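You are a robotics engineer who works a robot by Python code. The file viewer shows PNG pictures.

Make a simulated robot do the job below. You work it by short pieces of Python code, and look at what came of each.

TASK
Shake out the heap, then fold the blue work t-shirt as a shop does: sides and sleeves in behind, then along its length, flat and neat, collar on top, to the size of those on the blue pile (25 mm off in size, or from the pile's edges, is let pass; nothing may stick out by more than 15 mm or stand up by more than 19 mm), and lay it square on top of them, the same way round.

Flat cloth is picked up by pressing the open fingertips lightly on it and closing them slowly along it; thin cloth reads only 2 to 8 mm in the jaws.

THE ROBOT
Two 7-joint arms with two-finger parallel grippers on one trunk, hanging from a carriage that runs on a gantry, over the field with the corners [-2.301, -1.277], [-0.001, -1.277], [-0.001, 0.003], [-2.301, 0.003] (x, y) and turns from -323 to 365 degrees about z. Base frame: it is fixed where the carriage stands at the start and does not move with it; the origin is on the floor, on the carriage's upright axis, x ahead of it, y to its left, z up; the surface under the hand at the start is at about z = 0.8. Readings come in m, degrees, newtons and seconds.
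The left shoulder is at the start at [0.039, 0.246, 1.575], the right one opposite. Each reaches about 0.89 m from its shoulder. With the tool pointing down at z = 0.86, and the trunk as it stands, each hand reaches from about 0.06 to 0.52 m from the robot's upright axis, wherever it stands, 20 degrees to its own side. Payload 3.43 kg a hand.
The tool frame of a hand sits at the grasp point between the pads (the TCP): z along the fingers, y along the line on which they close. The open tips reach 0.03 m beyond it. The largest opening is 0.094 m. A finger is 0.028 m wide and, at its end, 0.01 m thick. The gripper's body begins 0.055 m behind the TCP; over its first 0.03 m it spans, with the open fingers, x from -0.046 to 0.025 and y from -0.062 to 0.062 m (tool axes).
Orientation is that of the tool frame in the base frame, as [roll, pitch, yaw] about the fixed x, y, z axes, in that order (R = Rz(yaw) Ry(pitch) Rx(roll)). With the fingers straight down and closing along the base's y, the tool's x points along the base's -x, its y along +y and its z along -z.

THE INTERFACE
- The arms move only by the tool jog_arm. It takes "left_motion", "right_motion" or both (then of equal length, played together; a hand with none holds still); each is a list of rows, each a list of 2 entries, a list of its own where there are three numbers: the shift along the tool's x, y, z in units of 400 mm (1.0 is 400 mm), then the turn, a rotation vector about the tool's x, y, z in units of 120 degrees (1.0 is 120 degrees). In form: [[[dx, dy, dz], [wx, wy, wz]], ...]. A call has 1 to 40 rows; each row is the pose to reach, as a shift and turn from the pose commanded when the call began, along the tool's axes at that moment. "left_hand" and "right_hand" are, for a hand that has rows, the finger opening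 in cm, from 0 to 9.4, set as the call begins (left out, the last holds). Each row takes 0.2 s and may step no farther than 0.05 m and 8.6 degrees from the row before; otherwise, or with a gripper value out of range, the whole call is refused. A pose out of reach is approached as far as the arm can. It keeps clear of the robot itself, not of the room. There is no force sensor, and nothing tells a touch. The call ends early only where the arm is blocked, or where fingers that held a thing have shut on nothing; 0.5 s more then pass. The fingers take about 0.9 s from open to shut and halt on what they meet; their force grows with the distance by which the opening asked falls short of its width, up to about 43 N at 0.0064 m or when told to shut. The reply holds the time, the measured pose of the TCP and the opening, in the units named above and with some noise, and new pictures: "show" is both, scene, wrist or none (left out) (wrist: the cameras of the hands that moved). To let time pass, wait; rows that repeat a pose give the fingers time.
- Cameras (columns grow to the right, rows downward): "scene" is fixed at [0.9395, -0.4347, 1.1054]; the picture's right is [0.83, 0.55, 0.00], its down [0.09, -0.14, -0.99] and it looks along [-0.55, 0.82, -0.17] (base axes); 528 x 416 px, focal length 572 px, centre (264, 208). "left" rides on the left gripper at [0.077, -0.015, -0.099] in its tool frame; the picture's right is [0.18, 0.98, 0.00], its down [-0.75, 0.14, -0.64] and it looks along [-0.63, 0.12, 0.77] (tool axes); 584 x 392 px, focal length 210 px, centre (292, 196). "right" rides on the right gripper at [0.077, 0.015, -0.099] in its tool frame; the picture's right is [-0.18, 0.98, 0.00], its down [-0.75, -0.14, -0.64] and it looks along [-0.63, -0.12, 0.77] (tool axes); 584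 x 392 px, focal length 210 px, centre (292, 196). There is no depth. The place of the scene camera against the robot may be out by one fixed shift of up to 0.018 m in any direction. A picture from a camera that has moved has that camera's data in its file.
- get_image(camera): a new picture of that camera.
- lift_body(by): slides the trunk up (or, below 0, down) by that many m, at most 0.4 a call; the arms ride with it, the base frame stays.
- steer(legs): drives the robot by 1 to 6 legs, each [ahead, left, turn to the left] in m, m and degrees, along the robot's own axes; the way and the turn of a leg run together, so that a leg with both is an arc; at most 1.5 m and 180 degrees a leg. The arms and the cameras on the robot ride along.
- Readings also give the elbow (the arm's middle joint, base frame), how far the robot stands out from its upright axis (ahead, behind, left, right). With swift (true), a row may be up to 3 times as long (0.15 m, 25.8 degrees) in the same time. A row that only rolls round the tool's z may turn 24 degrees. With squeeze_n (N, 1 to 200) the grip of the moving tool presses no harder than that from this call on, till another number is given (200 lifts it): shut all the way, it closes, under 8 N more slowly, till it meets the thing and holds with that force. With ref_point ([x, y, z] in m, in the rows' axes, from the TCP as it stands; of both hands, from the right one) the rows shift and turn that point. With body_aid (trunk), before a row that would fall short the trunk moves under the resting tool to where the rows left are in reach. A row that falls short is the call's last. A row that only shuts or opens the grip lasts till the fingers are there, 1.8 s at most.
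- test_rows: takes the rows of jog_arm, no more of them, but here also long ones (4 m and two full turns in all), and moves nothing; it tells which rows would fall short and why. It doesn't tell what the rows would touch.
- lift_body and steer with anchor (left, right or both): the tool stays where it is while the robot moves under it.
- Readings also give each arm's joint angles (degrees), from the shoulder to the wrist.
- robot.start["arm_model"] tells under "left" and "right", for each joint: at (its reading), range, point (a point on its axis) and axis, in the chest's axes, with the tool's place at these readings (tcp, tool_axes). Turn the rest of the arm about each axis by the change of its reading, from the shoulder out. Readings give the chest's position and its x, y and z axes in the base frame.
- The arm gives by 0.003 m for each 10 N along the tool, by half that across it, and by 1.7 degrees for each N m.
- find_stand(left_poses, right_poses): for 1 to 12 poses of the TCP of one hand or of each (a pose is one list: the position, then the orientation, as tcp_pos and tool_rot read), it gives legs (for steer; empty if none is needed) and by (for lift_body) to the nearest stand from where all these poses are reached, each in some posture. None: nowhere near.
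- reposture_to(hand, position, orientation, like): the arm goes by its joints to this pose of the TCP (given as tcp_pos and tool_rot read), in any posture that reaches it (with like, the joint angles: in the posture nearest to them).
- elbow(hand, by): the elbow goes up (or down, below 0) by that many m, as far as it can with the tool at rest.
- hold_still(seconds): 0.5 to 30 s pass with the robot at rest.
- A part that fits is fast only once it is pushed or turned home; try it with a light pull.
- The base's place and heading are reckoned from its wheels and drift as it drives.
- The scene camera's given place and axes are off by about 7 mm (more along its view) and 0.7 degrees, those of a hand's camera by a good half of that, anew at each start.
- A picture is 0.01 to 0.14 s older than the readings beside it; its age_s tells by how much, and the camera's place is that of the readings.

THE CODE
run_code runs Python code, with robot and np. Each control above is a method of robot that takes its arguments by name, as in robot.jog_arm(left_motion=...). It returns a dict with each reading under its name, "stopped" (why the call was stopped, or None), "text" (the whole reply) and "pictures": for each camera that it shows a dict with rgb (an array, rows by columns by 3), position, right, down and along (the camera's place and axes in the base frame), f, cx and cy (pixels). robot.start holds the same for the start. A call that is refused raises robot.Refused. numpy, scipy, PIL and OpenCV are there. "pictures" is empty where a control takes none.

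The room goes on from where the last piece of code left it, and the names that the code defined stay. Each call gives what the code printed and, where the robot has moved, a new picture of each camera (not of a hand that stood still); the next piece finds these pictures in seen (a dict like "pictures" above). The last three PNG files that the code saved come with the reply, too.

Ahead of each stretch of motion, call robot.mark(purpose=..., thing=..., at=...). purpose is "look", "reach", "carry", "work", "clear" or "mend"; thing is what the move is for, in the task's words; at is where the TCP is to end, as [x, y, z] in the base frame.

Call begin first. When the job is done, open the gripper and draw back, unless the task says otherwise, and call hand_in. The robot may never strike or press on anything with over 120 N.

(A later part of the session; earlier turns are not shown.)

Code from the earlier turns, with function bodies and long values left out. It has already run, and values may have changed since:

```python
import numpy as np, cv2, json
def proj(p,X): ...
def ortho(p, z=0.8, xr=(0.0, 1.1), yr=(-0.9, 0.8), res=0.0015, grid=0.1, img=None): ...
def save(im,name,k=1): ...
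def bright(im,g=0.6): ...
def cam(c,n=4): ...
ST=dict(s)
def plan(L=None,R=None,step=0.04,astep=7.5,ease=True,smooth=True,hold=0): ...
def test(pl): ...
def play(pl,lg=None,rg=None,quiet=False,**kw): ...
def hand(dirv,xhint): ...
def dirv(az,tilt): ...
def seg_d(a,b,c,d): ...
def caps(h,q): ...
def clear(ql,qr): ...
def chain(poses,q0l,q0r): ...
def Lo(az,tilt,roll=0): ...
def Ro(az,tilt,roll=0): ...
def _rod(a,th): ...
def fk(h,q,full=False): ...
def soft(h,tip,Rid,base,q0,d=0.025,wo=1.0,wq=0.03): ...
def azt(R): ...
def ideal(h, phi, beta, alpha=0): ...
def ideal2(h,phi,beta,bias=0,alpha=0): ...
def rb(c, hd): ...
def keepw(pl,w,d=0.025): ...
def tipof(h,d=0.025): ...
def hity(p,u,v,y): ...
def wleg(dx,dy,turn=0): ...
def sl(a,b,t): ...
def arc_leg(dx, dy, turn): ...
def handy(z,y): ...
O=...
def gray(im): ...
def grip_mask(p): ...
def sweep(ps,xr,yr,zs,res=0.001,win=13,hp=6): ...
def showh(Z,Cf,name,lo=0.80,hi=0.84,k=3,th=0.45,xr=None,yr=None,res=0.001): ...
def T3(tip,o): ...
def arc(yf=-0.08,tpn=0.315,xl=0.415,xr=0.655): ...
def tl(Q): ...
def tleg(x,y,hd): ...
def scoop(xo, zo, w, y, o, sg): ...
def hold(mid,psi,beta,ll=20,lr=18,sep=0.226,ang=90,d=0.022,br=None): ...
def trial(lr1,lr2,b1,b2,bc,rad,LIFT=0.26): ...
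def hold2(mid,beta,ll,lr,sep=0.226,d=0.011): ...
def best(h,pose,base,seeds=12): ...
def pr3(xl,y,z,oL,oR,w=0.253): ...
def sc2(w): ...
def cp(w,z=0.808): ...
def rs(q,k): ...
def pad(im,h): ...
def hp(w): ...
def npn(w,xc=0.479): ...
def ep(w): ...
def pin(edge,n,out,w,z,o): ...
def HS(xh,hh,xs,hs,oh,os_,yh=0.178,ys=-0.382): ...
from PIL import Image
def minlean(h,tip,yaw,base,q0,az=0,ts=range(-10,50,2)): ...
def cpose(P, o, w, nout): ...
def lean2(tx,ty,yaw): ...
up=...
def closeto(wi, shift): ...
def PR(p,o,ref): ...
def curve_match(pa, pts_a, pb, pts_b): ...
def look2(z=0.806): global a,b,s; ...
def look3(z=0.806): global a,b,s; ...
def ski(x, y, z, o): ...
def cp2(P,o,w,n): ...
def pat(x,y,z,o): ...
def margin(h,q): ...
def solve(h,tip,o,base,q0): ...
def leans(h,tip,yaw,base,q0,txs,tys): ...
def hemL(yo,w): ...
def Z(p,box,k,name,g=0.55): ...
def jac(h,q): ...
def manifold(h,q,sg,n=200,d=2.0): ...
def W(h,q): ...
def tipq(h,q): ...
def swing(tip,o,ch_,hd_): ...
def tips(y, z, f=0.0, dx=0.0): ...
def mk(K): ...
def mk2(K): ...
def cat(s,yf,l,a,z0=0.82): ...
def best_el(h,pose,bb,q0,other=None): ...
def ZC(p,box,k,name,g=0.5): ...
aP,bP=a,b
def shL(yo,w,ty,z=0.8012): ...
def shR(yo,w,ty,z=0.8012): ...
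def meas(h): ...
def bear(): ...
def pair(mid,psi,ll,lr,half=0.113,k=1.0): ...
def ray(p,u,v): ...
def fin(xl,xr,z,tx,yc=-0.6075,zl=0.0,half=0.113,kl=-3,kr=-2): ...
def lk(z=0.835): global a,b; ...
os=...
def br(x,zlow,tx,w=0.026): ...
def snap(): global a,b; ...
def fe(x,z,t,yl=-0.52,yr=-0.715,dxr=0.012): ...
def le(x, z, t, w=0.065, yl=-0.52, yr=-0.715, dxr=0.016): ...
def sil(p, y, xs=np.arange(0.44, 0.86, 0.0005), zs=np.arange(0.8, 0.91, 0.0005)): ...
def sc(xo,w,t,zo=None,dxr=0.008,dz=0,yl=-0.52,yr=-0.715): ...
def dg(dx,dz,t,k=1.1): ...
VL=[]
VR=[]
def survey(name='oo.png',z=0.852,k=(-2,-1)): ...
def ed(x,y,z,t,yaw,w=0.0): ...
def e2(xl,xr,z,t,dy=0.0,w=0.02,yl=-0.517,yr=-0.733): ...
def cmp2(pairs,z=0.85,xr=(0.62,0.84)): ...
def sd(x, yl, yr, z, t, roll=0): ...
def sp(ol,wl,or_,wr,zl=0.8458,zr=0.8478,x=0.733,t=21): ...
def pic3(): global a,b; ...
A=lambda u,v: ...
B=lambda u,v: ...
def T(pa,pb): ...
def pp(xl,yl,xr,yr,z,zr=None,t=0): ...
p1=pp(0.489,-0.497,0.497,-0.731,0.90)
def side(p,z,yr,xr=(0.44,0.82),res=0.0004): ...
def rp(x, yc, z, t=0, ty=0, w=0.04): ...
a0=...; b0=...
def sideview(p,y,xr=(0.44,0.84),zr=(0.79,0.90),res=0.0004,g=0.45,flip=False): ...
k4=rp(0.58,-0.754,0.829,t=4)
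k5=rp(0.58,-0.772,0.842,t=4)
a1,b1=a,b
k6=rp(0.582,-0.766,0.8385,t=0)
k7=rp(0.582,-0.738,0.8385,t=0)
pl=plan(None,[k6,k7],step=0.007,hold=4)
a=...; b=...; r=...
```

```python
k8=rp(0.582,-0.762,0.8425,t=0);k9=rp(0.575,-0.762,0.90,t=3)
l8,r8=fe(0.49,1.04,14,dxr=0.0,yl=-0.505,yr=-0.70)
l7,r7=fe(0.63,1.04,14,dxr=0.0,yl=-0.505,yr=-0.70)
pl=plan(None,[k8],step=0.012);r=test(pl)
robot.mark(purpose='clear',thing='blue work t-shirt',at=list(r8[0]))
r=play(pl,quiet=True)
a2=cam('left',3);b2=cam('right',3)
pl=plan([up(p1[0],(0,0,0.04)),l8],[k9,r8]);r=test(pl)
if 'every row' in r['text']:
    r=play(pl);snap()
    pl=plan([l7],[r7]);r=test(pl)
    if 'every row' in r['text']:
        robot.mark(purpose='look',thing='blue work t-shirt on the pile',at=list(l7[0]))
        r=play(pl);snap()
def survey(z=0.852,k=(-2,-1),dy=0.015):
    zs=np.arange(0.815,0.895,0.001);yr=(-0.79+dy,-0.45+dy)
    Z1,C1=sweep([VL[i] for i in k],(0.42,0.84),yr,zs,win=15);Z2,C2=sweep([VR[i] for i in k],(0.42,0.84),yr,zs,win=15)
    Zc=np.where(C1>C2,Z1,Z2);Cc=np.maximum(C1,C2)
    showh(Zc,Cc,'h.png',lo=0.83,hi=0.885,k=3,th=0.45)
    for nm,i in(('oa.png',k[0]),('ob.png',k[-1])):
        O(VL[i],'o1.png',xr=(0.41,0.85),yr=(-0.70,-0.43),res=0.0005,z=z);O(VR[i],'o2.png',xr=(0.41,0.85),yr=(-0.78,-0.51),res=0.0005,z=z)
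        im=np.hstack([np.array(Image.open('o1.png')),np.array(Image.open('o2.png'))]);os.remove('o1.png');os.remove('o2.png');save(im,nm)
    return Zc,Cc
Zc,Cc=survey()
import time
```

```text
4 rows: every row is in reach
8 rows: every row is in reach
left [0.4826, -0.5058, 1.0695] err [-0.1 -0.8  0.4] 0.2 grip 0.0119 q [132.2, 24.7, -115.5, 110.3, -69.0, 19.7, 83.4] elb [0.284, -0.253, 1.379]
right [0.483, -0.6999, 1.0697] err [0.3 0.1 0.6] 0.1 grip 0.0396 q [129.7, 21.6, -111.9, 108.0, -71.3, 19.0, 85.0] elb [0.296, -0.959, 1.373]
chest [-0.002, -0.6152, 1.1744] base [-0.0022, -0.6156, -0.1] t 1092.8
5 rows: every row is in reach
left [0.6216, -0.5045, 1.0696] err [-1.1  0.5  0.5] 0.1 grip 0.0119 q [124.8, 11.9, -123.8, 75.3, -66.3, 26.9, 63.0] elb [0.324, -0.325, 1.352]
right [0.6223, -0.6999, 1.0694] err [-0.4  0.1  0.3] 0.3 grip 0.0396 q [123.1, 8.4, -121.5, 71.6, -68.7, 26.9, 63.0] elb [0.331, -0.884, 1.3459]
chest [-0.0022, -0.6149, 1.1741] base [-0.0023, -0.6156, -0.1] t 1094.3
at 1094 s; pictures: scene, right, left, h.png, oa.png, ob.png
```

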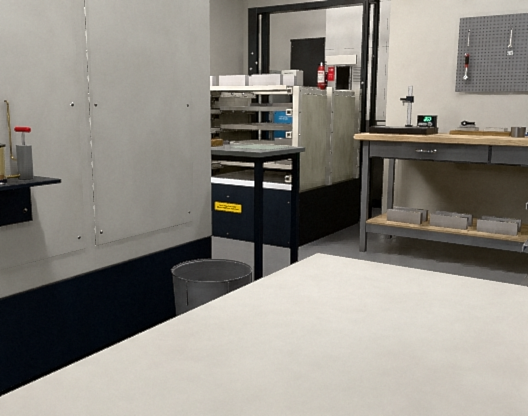

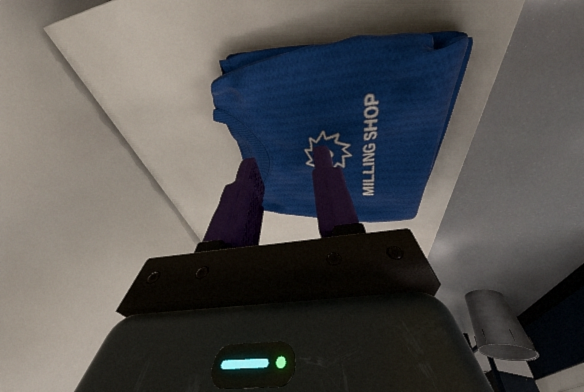

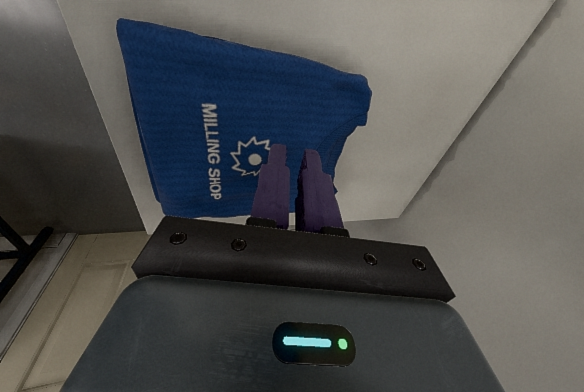

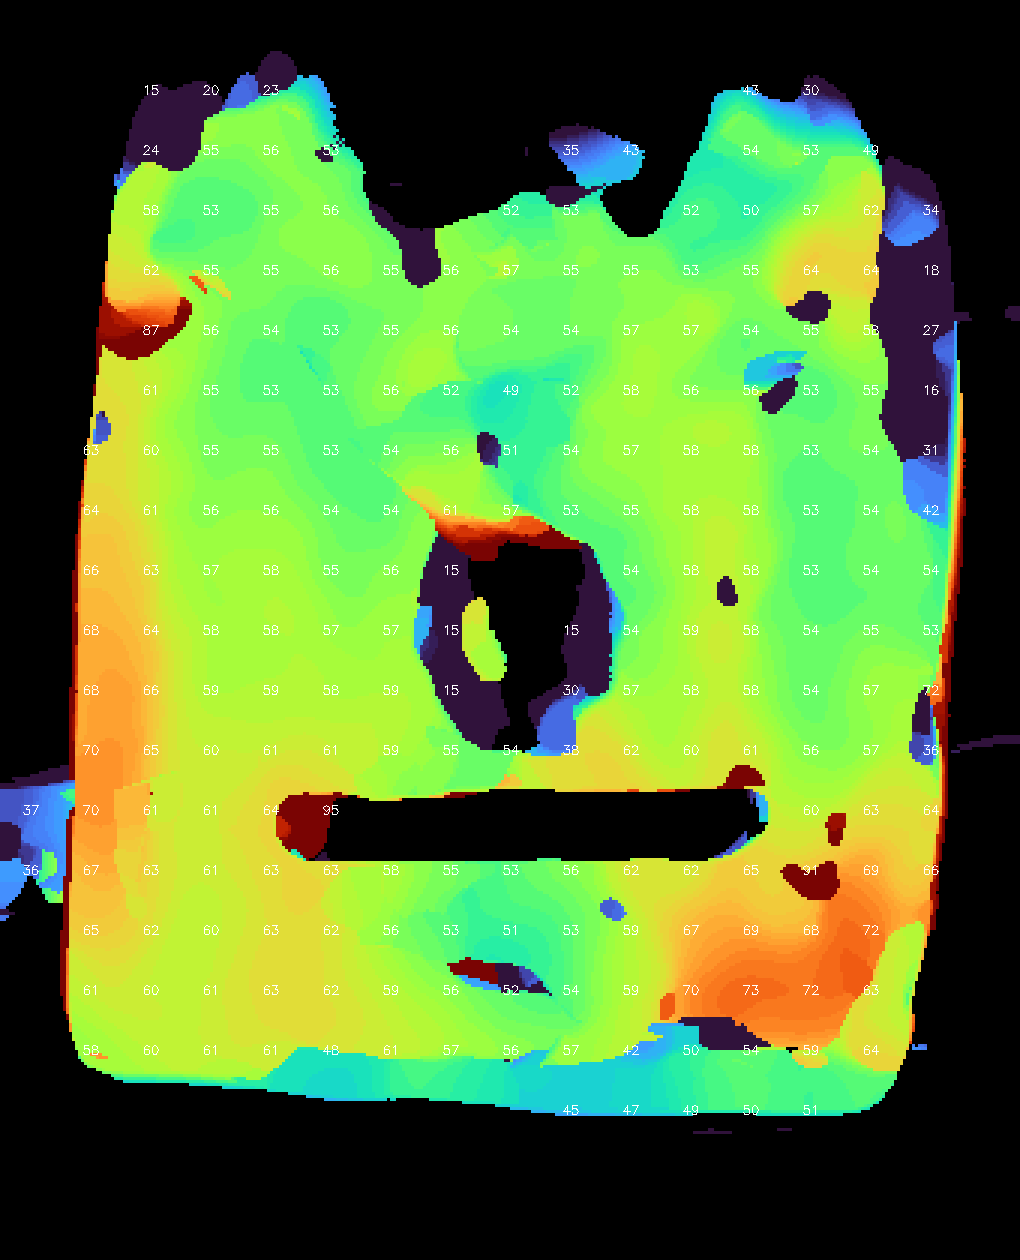

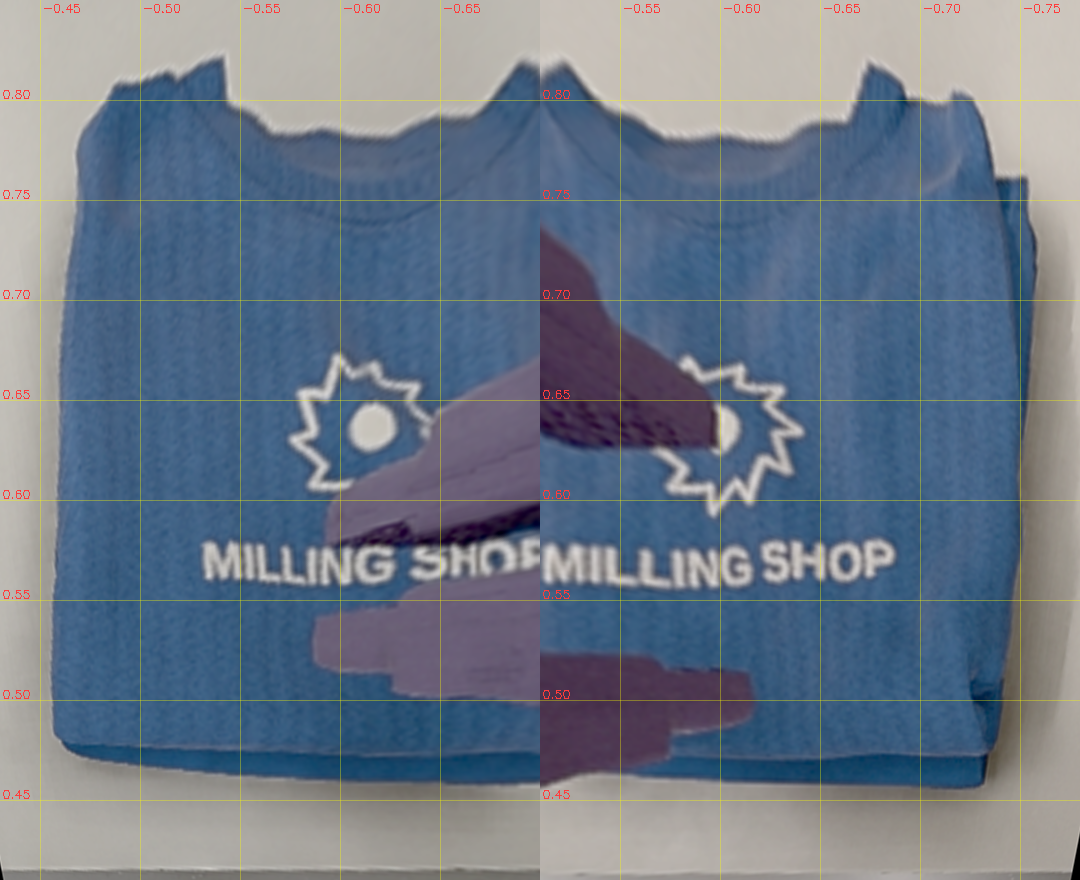

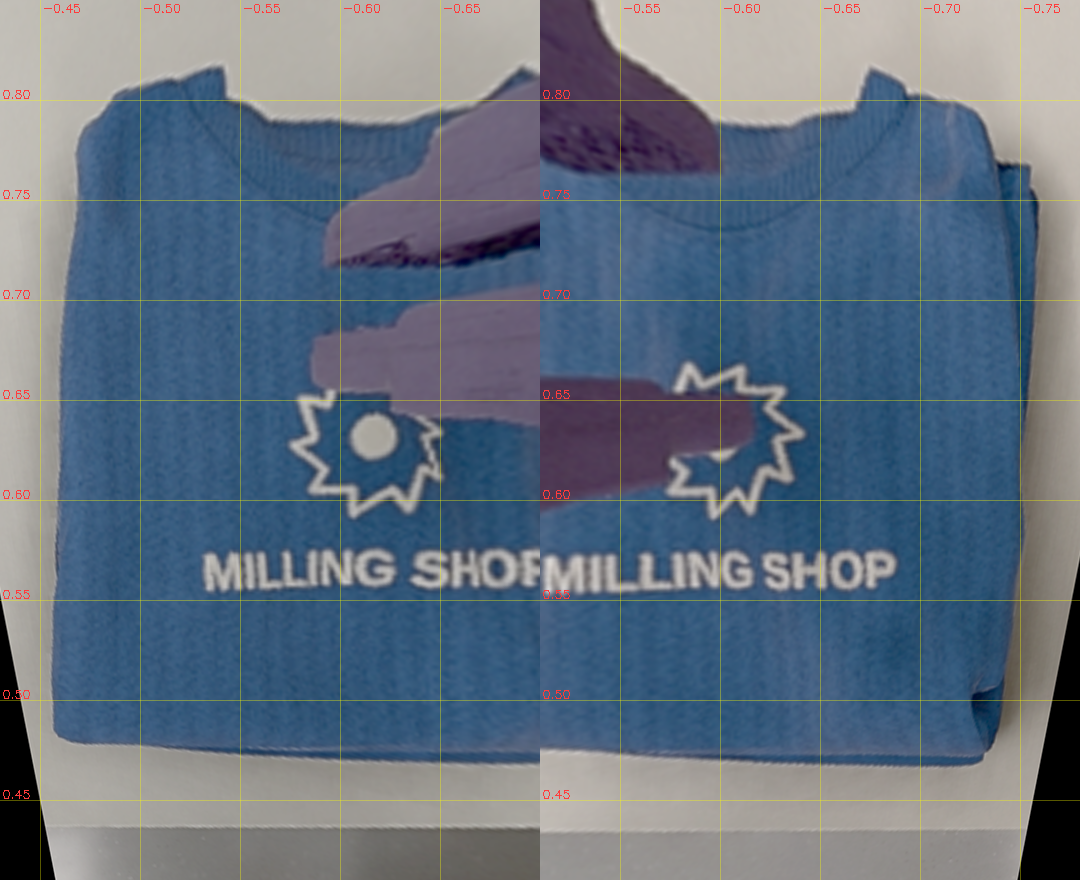

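```python
def ispic(v): return isinstance(v,dict) and 'rgb' in v and 'position' in v
out=[]
for n_,v in list(globals().items()):
    if ispic(v): out.append((n_,v))
    elif isinstance(v,(list,tuple)) and len(v) and len(v)<200:
        for i,e in enumerate(v):
            if ispic(e): out.append((f'{n_}[{i}]',e))
            elif isinstance(e,(list,tuple)):
                for j,e2_ in enumerate(e):
                    if ispic(e2_): out.append((f'{n_}[{i}][{j}]',e2_))
    elif isinstance(v,dict):
        for k_,e in v.items():
            if ispic(e): out.append((f'{n_}[{k_!r}]',e))
print(len(out))
for n_,p in out:
    uv,zz=proj(p,np.array([[0.46,-0.483,0.83],[0.46,-0.75,0.83],[0.78,-0.483,0.83],[0.78,-0.75,0.83]]))
    vis=((uv[:,0]>0)&(uv[:,0]<p['rgb'].shape[1])&(uv[:,1]>0)&(uv[:,1]<260)&(zz>0)).sum()
    print(n_,np.round(p['position'],2),vis,end=' | ')
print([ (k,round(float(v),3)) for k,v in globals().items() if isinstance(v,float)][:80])
```

```text
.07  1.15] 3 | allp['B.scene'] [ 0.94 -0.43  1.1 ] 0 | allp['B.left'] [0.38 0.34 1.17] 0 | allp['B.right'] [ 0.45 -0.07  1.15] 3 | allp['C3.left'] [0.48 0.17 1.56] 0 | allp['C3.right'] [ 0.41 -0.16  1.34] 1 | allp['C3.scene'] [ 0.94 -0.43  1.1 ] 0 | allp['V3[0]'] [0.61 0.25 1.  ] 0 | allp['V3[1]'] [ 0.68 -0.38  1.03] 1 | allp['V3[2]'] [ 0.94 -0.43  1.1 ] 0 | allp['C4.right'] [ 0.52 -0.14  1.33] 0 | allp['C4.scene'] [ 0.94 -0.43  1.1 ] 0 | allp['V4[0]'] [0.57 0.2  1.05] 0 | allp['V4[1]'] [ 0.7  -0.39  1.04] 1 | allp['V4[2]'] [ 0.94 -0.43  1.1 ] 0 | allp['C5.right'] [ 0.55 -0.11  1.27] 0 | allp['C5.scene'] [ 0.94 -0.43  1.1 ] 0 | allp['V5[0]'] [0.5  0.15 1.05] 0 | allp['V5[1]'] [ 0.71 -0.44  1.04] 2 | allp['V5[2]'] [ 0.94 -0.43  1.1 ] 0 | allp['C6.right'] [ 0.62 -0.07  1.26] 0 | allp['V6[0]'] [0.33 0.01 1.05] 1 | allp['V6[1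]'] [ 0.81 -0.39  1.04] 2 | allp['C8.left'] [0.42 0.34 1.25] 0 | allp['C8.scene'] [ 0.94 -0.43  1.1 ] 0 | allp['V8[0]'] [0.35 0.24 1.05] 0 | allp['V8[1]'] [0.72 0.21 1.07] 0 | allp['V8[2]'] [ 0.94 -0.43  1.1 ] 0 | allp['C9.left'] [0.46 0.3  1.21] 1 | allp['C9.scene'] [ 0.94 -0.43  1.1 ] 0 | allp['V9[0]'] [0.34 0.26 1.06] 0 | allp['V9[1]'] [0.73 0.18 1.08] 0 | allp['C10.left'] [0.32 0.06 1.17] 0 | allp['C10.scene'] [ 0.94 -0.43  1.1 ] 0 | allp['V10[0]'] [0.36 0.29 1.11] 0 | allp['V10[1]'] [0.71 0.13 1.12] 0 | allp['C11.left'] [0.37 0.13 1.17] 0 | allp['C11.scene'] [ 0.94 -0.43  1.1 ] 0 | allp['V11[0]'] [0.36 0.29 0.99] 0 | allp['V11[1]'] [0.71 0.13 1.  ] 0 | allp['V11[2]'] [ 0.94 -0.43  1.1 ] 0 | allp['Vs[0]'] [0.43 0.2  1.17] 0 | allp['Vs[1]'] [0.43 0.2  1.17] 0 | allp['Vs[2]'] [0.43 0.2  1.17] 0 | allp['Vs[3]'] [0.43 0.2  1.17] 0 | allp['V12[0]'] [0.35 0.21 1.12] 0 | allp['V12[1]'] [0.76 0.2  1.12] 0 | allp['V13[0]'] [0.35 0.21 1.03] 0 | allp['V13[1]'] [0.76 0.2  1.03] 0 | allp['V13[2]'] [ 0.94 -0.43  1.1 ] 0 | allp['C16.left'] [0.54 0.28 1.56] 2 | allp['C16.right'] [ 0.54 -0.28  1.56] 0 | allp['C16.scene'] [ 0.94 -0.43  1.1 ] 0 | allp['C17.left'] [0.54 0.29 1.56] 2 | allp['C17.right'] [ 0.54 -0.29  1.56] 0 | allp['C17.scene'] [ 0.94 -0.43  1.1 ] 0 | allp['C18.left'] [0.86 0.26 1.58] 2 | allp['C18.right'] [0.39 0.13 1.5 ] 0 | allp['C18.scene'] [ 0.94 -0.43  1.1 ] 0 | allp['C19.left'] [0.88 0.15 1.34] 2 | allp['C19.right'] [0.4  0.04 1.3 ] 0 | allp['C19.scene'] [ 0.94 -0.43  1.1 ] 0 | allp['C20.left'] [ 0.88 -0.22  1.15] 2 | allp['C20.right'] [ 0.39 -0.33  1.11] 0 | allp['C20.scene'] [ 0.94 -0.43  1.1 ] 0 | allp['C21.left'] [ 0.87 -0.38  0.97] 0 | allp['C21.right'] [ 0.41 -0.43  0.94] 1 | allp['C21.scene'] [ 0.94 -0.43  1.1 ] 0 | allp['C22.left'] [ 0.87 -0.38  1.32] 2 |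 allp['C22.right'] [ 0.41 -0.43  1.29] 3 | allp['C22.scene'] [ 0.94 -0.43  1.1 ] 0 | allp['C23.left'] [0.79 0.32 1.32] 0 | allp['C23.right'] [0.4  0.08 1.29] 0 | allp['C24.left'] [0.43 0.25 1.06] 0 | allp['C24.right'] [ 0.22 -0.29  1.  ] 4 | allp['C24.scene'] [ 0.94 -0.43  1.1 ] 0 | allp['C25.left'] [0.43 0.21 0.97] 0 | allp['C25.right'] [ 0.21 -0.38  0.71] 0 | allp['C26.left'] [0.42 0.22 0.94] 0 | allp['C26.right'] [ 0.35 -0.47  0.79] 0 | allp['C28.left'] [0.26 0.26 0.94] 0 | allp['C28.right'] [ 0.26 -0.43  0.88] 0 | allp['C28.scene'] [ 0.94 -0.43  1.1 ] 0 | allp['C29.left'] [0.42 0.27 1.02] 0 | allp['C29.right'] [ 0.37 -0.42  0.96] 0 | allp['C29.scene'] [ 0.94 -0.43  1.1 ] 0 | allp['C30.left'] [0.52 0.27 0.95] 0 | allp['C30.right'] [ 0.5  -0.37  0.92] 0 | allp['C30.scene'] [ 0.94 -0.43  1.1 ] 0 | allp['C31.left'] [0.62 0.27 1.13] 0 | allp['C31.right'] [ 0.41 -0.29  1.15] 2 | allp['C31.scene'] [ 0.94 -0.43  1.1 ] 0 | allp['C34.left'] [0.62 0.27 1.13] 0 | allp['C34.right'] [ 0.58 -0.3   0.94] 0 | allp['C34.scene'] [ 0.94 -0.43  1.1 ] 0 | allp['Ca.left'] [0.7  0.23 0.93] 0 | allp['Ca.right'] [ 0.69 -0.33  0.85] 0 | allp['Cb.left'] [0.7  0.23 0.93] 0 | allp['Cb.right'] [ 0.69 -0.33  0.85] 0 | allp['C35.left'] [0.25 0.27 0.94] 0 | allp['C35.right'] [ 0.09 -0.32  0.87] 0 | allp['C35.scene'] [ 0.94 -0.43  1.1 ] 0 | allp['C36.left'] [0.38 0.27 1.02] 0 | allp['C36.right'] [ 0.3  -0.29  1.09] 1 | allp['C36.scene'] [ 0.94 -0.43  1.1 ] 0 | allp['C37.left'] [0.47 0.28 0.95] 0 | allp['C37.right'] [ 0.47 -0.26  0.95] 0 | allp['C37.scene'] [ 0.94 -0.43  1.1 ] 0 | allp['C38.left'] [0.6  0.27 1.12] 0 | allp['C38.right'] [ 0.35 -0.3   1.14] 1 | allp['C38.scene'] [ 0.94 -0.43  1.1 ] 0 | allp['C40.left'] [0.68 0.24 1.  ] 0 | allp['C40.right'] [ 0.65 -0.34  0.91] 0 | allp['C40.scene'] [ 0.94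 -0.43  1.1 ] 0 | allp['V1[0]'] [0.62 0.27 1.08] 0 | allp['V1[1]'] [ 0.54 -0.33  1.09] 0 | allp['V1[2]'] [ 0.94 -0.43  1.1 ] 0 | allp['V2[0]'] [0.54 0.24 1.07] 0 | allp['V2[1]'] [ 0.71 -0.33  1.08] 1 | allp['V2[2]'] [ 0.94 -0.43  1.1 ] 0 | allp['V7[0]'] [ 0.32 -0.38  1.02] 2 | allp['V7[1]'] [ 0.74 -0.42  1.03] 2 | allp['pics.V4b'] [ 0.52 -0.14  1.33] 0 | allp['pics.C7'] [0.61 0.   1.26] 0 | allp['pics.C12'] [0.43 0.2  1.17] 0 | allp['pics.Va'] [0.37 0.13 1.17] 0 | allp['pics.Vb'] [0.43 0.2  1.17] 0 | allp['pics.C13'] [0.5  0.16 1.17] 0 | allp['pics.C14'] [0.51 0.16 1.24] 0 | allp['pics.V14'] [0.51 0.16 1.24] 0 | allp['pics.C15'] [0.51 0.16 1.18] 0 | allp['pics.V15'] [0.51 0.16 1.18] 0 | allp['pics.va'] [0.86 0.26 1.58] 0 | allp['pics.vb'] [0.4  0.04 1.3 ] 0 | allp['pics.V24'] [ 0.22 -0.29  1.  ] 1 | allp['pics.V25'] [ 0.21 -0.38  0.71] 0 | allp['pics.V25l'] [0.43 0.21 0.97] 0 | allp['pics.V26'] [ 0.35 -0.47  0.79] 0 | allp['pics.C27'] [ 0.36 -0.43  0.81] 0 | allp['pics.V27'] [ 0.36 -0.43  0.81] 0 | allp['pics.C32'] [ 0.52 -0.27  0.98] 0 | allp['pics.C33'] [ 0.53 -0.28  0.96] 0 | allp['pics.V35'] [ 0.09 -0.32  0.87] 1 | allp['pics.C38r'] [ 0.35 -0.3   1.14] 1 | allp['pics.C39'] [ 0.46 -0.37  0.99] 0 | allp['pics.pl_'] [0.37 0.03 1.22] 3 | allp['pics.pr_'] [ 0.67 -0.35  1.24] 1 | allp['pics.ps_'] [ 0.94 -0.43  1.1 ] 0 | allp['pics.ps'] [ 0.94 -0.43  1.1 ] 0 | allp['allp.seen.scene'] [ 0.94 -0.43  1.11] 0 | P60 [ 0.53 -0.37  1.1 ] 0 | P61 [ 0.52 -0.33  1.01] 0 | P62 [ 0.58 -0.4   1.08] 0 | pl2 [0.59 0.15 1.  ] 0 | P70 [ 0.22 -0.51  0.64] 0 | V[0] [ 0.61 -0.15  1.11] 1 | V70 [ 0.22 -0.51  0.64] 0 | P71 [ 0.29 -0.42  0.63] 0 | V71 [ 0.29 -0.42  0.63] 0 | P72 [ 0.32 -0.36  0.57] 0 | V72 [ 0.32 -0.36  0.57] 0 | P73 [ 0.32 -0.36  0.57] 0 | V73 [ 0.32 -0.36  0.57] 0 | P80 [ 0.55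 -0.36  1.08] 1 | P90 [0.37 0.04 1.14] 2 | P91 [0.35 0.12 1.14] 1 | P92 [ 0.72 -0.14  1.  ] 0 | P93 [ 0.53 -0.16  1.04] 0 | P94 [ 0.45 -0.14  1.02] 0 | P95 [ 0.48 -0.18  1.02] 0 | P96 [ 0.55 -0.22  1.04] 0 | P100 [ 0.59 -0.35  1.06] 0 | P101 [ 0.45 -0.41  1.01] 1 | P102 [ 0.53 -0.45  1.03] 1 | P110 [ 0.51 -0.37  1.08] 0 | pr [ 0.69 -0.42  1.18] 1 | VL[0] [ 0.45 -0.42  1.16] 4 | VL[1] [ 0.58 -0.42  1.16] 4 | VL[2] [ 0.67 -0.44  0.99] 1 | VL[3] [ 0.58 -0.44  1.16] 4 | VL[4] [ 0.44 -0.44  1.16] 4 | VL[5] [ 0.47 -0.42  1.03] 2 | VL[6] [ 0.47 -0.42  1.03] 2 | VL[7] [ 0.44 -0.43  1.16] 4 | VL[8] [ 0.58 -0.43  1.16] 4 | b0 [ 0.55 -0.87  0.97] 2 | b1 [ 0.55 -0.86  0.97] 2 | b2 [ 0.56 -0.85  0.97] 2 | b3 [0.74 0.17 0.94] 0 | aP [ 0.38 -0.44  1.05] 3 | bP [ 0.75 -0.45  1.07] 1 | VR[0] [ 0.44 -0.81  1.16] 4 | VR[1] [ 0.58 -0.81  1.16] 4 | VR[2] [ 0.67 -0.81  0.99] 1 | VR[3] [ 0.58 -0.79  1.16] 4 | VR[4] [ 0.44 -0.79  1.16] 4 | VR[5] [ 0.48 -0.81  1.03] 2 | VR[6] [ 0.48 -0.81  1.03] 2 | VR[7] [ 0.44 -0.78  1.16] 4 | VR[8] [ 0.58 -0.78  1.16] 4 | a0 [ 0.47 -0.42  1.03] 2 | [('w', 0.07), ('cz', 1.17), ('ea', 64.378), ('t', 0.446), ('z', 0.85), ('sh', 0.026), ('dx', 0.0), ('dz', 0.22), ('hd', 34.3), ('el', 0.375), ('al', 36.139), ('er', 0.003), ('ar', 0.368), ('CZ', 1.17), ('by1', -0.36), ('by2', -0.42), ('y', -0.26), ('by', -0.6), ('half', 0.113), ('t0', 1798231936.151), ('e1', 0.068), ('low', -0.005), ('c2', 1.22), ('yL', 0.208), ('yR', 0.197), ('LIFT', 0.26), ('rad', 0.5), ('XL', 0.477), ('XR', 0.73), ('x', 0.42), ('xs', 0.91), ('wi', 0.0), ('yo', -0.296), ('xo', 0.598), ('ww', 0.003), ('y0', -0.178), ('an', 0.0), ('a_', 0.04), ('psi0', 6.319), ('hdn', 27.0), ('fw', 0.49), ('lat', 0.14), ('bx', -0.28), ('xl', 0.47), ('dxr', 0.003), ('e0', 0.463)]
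at 1094 s; pictures: none, as the robot has not moved
```

```python
seenpos=set();good=[]
for n_,p in out:
    uv,zz=proj(p,np.array([[0.46,-0.483,0.83],[0.46,-0.75,0.83],[0.78,-0.483,0.83],[0.78,-0.75,0.83]]))
    vis=((uv[:,0]>0)&(uv[:,0]<p['rgb'].shape[1])&(uv[:,1]>0)&(uv[:,1]<260)&(zz>0)).sum()
    key=tuple(np.round(p['position'],3))
    if vis>=2 and key not in seenpos and not n_.startswith(('VL','VR','a0','b0','b1','b2')):
        seenpos.add(key);good.append((n_,p));print(n_,np.round(p['position'],2),vis,end=' | ')
def OO(p,z,xr=(0.42,0.85),yr=(-0.80,-0.44),res=0.0007,g=0.5): return ortho(p,z=z,xr=xr,yr=yr,res=res,grid=0.05,img=bright(p['rgb'],g))
save(np.hstack([OO(aP,0.83),OO(bP,0.83)]),'pile.png')
```

```text
seen['right'] [ 0.58 -0.78  1.16] 4 | seen['left'] [ 0.58 -0.43  1.16] 4 | p [ 0.45 -0.8   0.95] 3 | a [ 0.58 -0.43  1.16] 4 | b [ 0.58 -0.78  1.16] 4 | V5[1] [ 0.71 -0.44  1.04] 2 | V6[1] [ 0.81 -0.39  1.04] 2 | C16['left'] [0.54 0.28 1.56] 2 | C17['left'] [0.54 0.29 1.56] 2 | C18['left'] [0.86 0.26 1.58] 2 | C19['left'] [0.88 0.15 1.34] 2 | C20['left'] [ 0.88 -0.22  1.15] 2 | C22['left'] [ 0.87 -0.38  1.32] 2 | C22['right'] [ 0.41 -0.43  1.29] 3 | C24['right'] [ 0.22 -0.29  1.  ] 4 | C31['right'] [ 0.41 -0.29  1.15] 2 | a1 [ 0.47 -0.42  1.03] 2 | a2 [ 0.47 -0.42  1.03] 2 | pl_ [0.56 0.22 1.15] 2 | V7[0] [ 0.32 -0.38  1.02] 2 | V7[1] [ 0.74 -0.42  1.03] 2 | pics['pl_'] [0.37 0.03 1.22] 3 | allp['seen.left'] [0.38 0.03 1.21] 3 | allp['P0.right'] [ 0.45 -0.07  1.15] 3 | allp['B.right'] [ 0.45 -0.07  1.15] 3 | P90 [0.37 0.04 1.14] 2 | aP [ 0.38 -0.44  1.05] 3 |
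at 1094 s; pictures: pile.png
```

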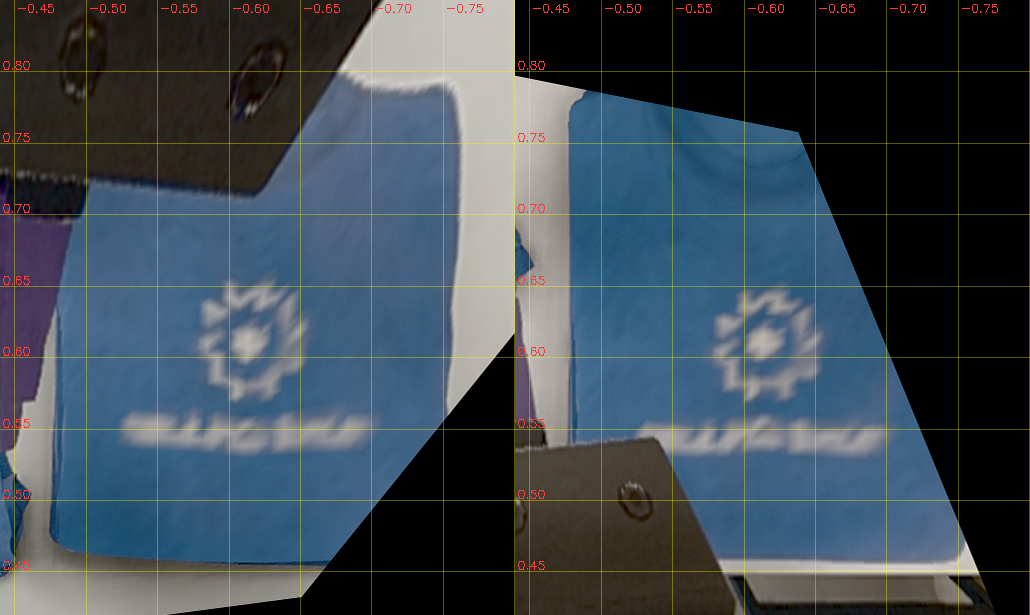

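```python
G=dict(good)
names=["C22['right']","C22['left']","V5[1]","V7[0]","V7[1]","C20['left']"]
for n_ in names: print(n_,G[n_]['position'].round(3),G[n_]['along'].round(2))
ims=[OO(G[n_],0.833) for n_ in names]
save(np.hstack(ims[:3]),'pile1.png');save(np.hstack(ims[3:]),'pile2.png')
save(np.hstack([OO(G["C31['right']"],0.833),OO(G["allp['P0.right']"],0.833),OO(G["C24['right']"],0.833)]),'pile3.png')
```

```text
C22['right'] [ 0.409 -0.434  1.29 ] [ 0.66  0.12 -0.74]
C22['left'] [ 0.87  -0.378  1.316] [-0.06 -0.24 -0.97]
V5[1] [ 0.711 -0.442  1.042] [-0.6   0.12 -0.79]
V7[0] [ 0.325 -0.378  1.025] [ 0.69  0.07 -0.72]
V7[1] [ 0.735 -0.417  1.027] [-0.6   0.12 -0.79]
C20['left'] [ 0.88  -0.221  1.149] [-0.26 -0.37 -0.89]
at 1094 s; pictures: pile1.png, pile2.png, pile3.png
```

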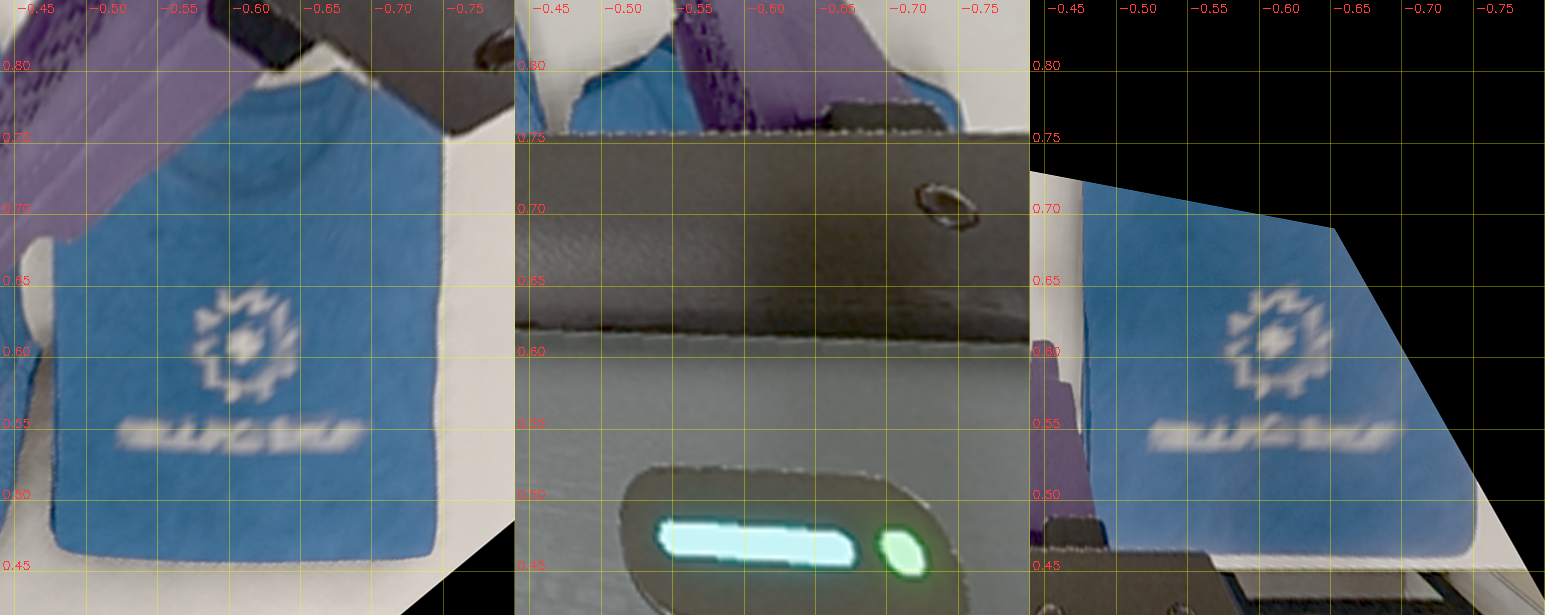

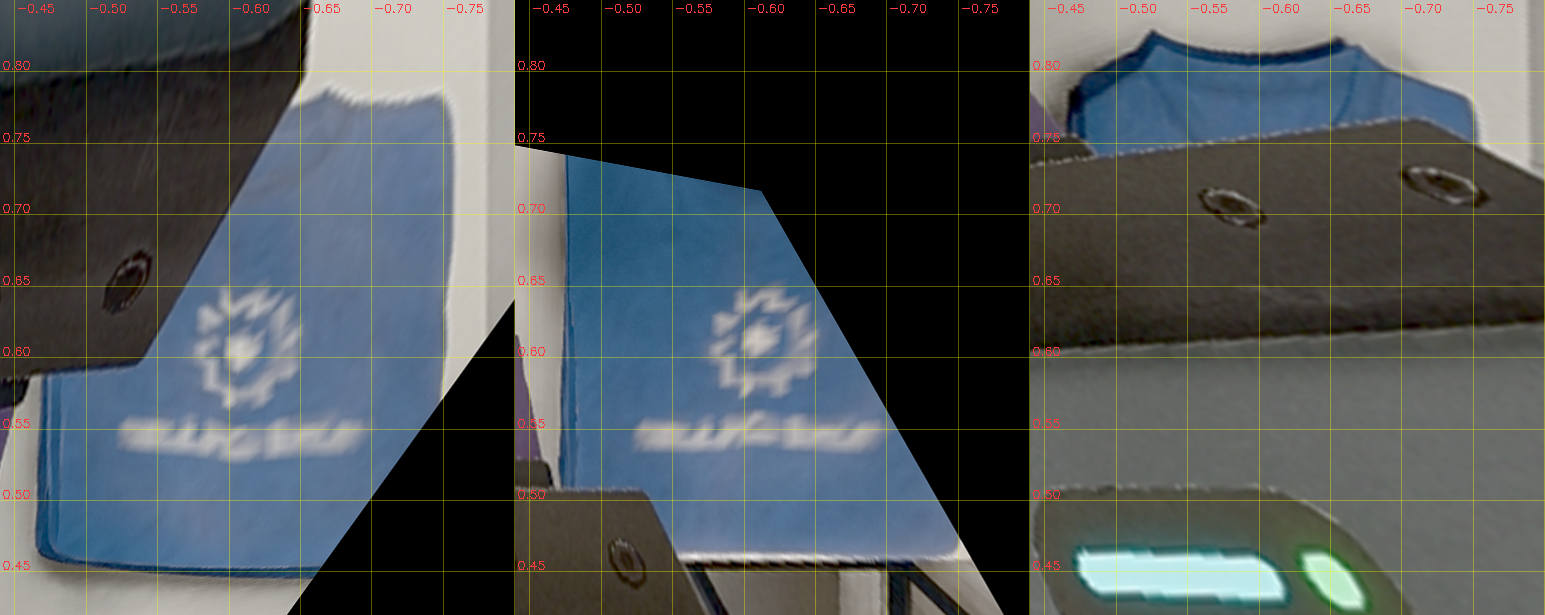

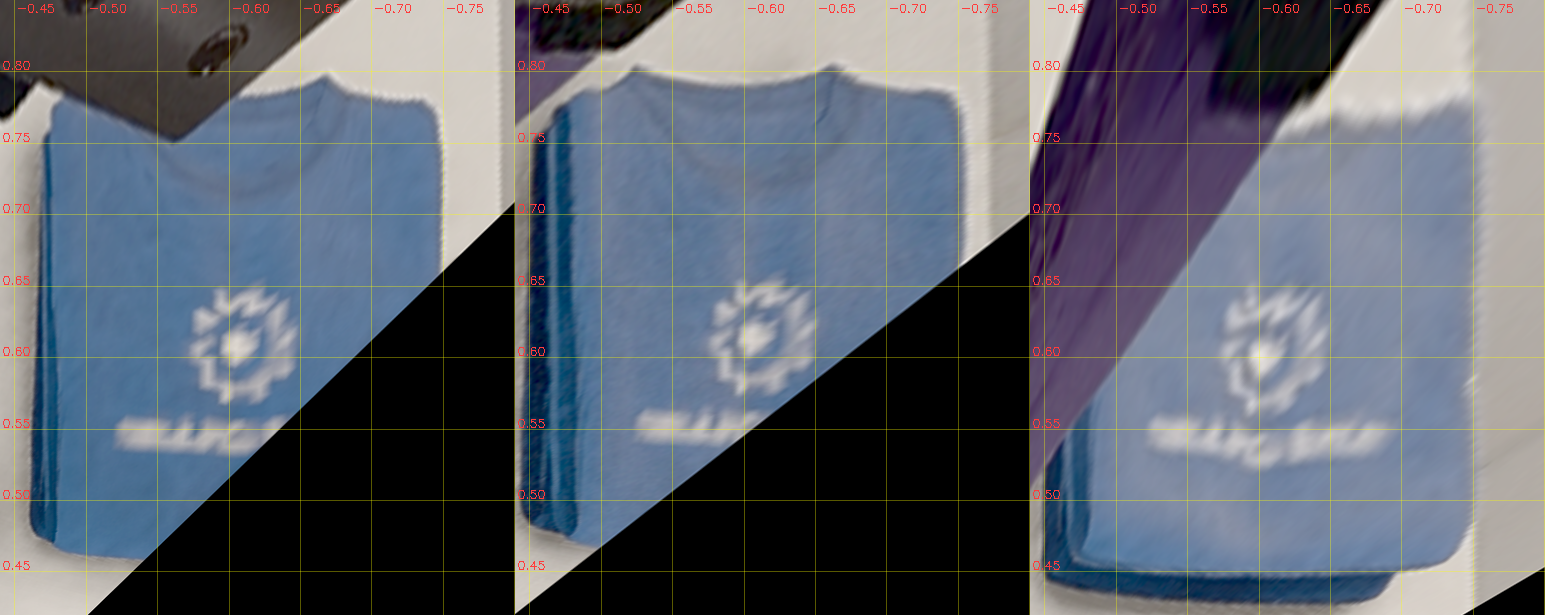

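```python
bR_=cam('right',8)
lm,rm=up(l7,(0,0.315,0)),up(r7,(0,0.315,0))
pl=plan([lm],[rm],step=0.045);r=test(pl)
chain([(lm,rm,(-0.002,-0.6156,0,1.175))],ST['left_joint angles'],ST['right_joint angles'])
```

```text
9 rows: right hand would fall short: row 6, 7, 8, 9 (row 6: joint 2 at its end (1 is at the shoulder); short by 0.038 m and 0.0 degrees; no clear posture reaches the last pose from here; with body_aid the robot looks for a place from which the rows are in reach)
L [ 132.   38. -142.   72.  -63.   31.   31.] 0 0 [ 0.26 -0.17  1.34] | R [ 113.  -20. -107.   46.  -65.   17.   72.] 45 16 [ 0.33 -0.72  1.29] | clr 0.145
at 1094 s; pictures: scene
```

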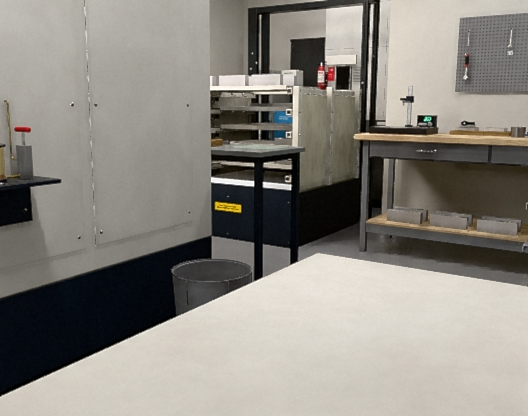

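```python
m1=sd(0.61,-0.459,-0.751,0.878,6)
pl=plan([m1[0]],[m1[1]]);r=test(pl)
chain([(*m1,(-0.002,-0.6156,0,1.175))],ST['left_joint angles'],ST['right_joint angles'])
if 'every row' in r['text']:
    robot.mark(purpose='reach',thing='blue work t-shirt (side edges)',at=list(m1[0][0]))
    r=play(pl,lg=5.0,rg=5.0);snap();bear()
    print(a['position'],b['position'])
    save(np.hstack([side(a,0.85,(-0.52,-0.40),xr=(0.5,0.82),res=0.0003),side(b,0.85,(-0.81,-0.69),xr=(0.5,0.82),res=0.0003)]),'s.png')
```

```text
14 rows: every row is in reach
L [ 118.   10. -144.   80.  -43.   29.  -18.] 0 0 [ 0.35 -0.33  1.31] | R [ 117.    7. -144.   79.  -42.   30.  -16.] 0 0 [ 0.35 -0.89  1.31] | clr 0.169
left [0.6062, -0.4593, 0.9095] err [-0.7 -0.3  0.2] 0.1 grip 0.0499 q [109.7, 16.8, -126.9, 76.6, -60.5, 20.1, -29.2] elb [0.3561, -0.295, 1.269]
right [0.6101, -0.7505, 0.9091] err [ 0.2  0.5 -0.2] 0.4 grip 0.0495 q [108.9, 13.6, -126.4, 74.0, -61.0, 20.7, -28.1] elb [0.361, -0.917, 1.266]
chest [-0.0021, -0.6149, 1.1749] base [-0.0022, -0.6155, -0.1] t 1097.7
left rot err [-0.1  -0.    0.09] tips [array([ 0.609, -0.434,  0.88 ]), array([ 0.609, -0.484,  0.88 ])]
right rot err [-0.3   0.   -0.23] tips [array([ 0.613, -0.726,  0.879]), array([ 0.613, -0.775,  0.879])]
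[ 0.674 -0.444  1.017] [ 0.679 -0.766  1.016]
at 1098 s; pictures: scene, right, left, s.png
```

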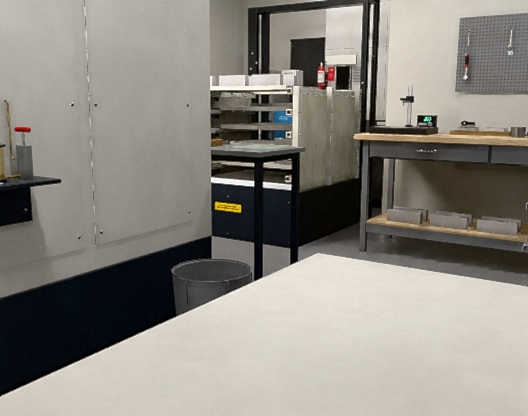

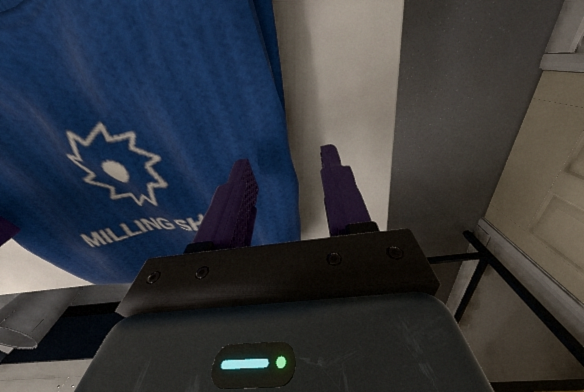

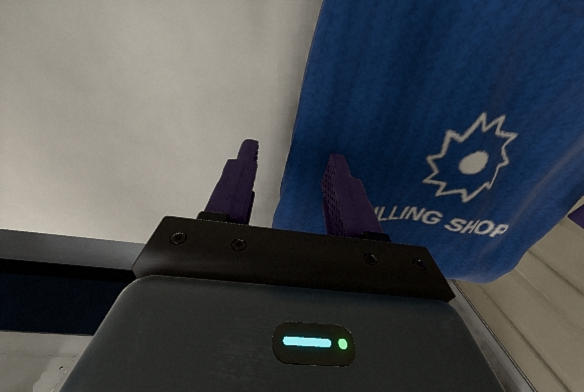

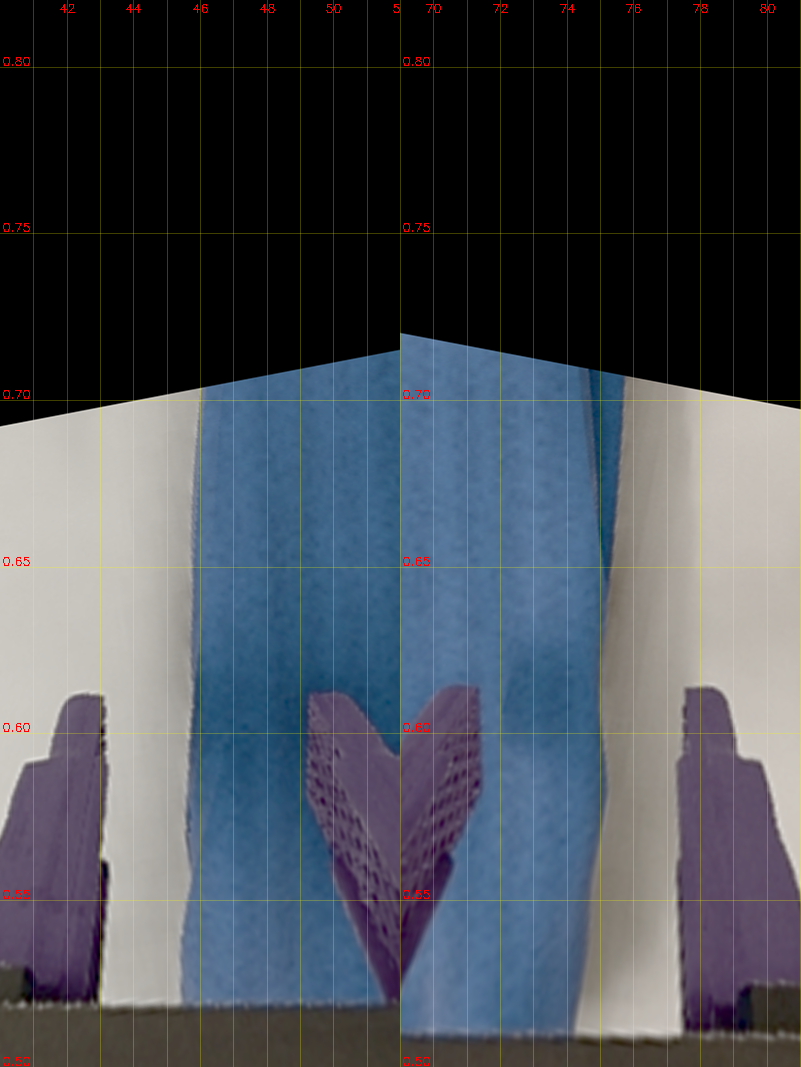

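```python
uniq=[];ids=set()
for n_,p in out:
    key=(tuple(np.round(p['position'],4)),int(p['rgb'][::20,::20].sum()))
    if key in ids: continue
    ids.add(key);uniq.append((n_,p))
print(len(uniq))
sc_=[(n_,p) for n_,p in uniq if abs(p['position'][0]-0.94)<0.02 and abs(p['position'][2]-1.1)<0.02]
hd_=[(n_,p) for n_,p in uniq if not(abs(p['position'][0]-0.94)<0.02 and abs(p['position'][2]-1.1)<0.02)]
print(len(sc_),len(hd_))
def sheet(lst,name,w=194,h=130,cols=8):
    rows_=int(np.ceil(len(lst)/cols));S=np.zeros((rows_*h,cols*w,3),np.uint8)
    for i,(n_,p) in enumerate(lst):
        im=cv2.resize(bright(p['rgb'],0.6),(w,h),interpolation=cv2.INTER_AREA).copy();cv2.putText(im,n_[:22],(2,h-4),0,0.4,(255,255,0),1)
        S[(i//cols)*h:(i//cols+1)*h,(i%cols)*w:(i%cols+1)*w]=im
    save(S,name)
print([n_ for n_,p in hd_])
sheet(hd_[:80],'s1.png');sheet(hd_[80:160],'s2.png')
```

```text
218
42 176
["seen['right']", "seen['left']", 'p', "C3['left']", "C3['right']", 'V3[0]', 'V3[1]', "C4['right']", 'V4[0]', 'V4[1]', 'a', 'b', 'V4b', "C5['right']", 'V5[0]', 'V5[1]', "C6['right']", 'V6[0]', 'V6[1]', 'C7', "C8['left']", 'V8[0]', 'V8[1]', "C9['left']", 'V9[0]', 'V9[1]', "C10['left']", 'V10[0]', 'V10[1]', "C11['left']", 'V11[0]', 'V11[1]', 'Vs[0]', 'Vs[1]', 'Vs[2]', 'Vs[3]', 'V12[0]', 'V12[1]', 'C12', 'Va', 'Vb', 'C13', 'V13[0]', 'V13[1]', 'C14', 'V14', 'C15', 'V15', "C16['left']", "C16['right']", 'va', 'vb', "C17['left']", "C17['right']", "C18['left']", "C18['right']", "C19['left']", "C19['right']", "C20['left']", "C20['right']", "C21['left']", "C21['right']", "C22['left']", "C22['right']", "C23['left']", "C23['right']", "C24['left']", "C24['right']", 'V24', "C25['left']", "C25['right']", 'V25', 'V25l', "C26['left']", "C26['right']", 'V26', 'C27', 'V27', "C28['left']", "C28['right']",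 "C29['left']", "C29['right']", "C30['left']", "C30['right']", "C31['left']", "C31['right']", 'C32', 'C33', "C34['left']", "C34['right']", "Ca['left']", "Ca['right']", "Cb['left']", "Cb['right']", 'a1', 'a2', "C35['left']", "C35['right']", 'V35', "C36['left']", "C36['right']", "C37['left']", "C37['right']", "C38['left']", "C38['right']", 'C38r', 'C39', "C40['left']", "C40['right']", 'pl_', 'pr_', 'V1[0]', 'V1[1]', 'V2[0]', 'V2[1]', 'V7[0]', 'V7[1]', 'pr2', "pics['pl_']", "pics['pr_']", "allp['seen.right']", "allp['seen.left']", "allp['P0.right']", "allp['P0.left']", "allp['A.left']", "allp['A.right']", "allp['B.left']", "allp['B.right']", 'P60', 'P61', 'P62', 'pl2', 'P70', 'V[0]', 'V70', 'P71', 'V71', 'P72', 'V72', 'P73', 'V73', 'P80', 'P90', 'P91', 'P92', 'P93', 'P94', 'P95', 'P96', 'P100', 'P101', 'P102', 'pr', 'VL[0]', 'VL[1]', 'VL[2]', 'VL[3]', 'VL[4]', 'VL[5]', 'VL[6]', 'VL[7]', 'b0', 'b1', 'b2', 'b3', 'aP', 'bP', 'VR[0]', 'VR[1]', 'VR[2]', 'VR[3]', 'VR[4]', 'VR[5]', 'VR[6]', 'VR[7]', 'a0']
at 1098 s; pictures: s1.png, s2.png
```

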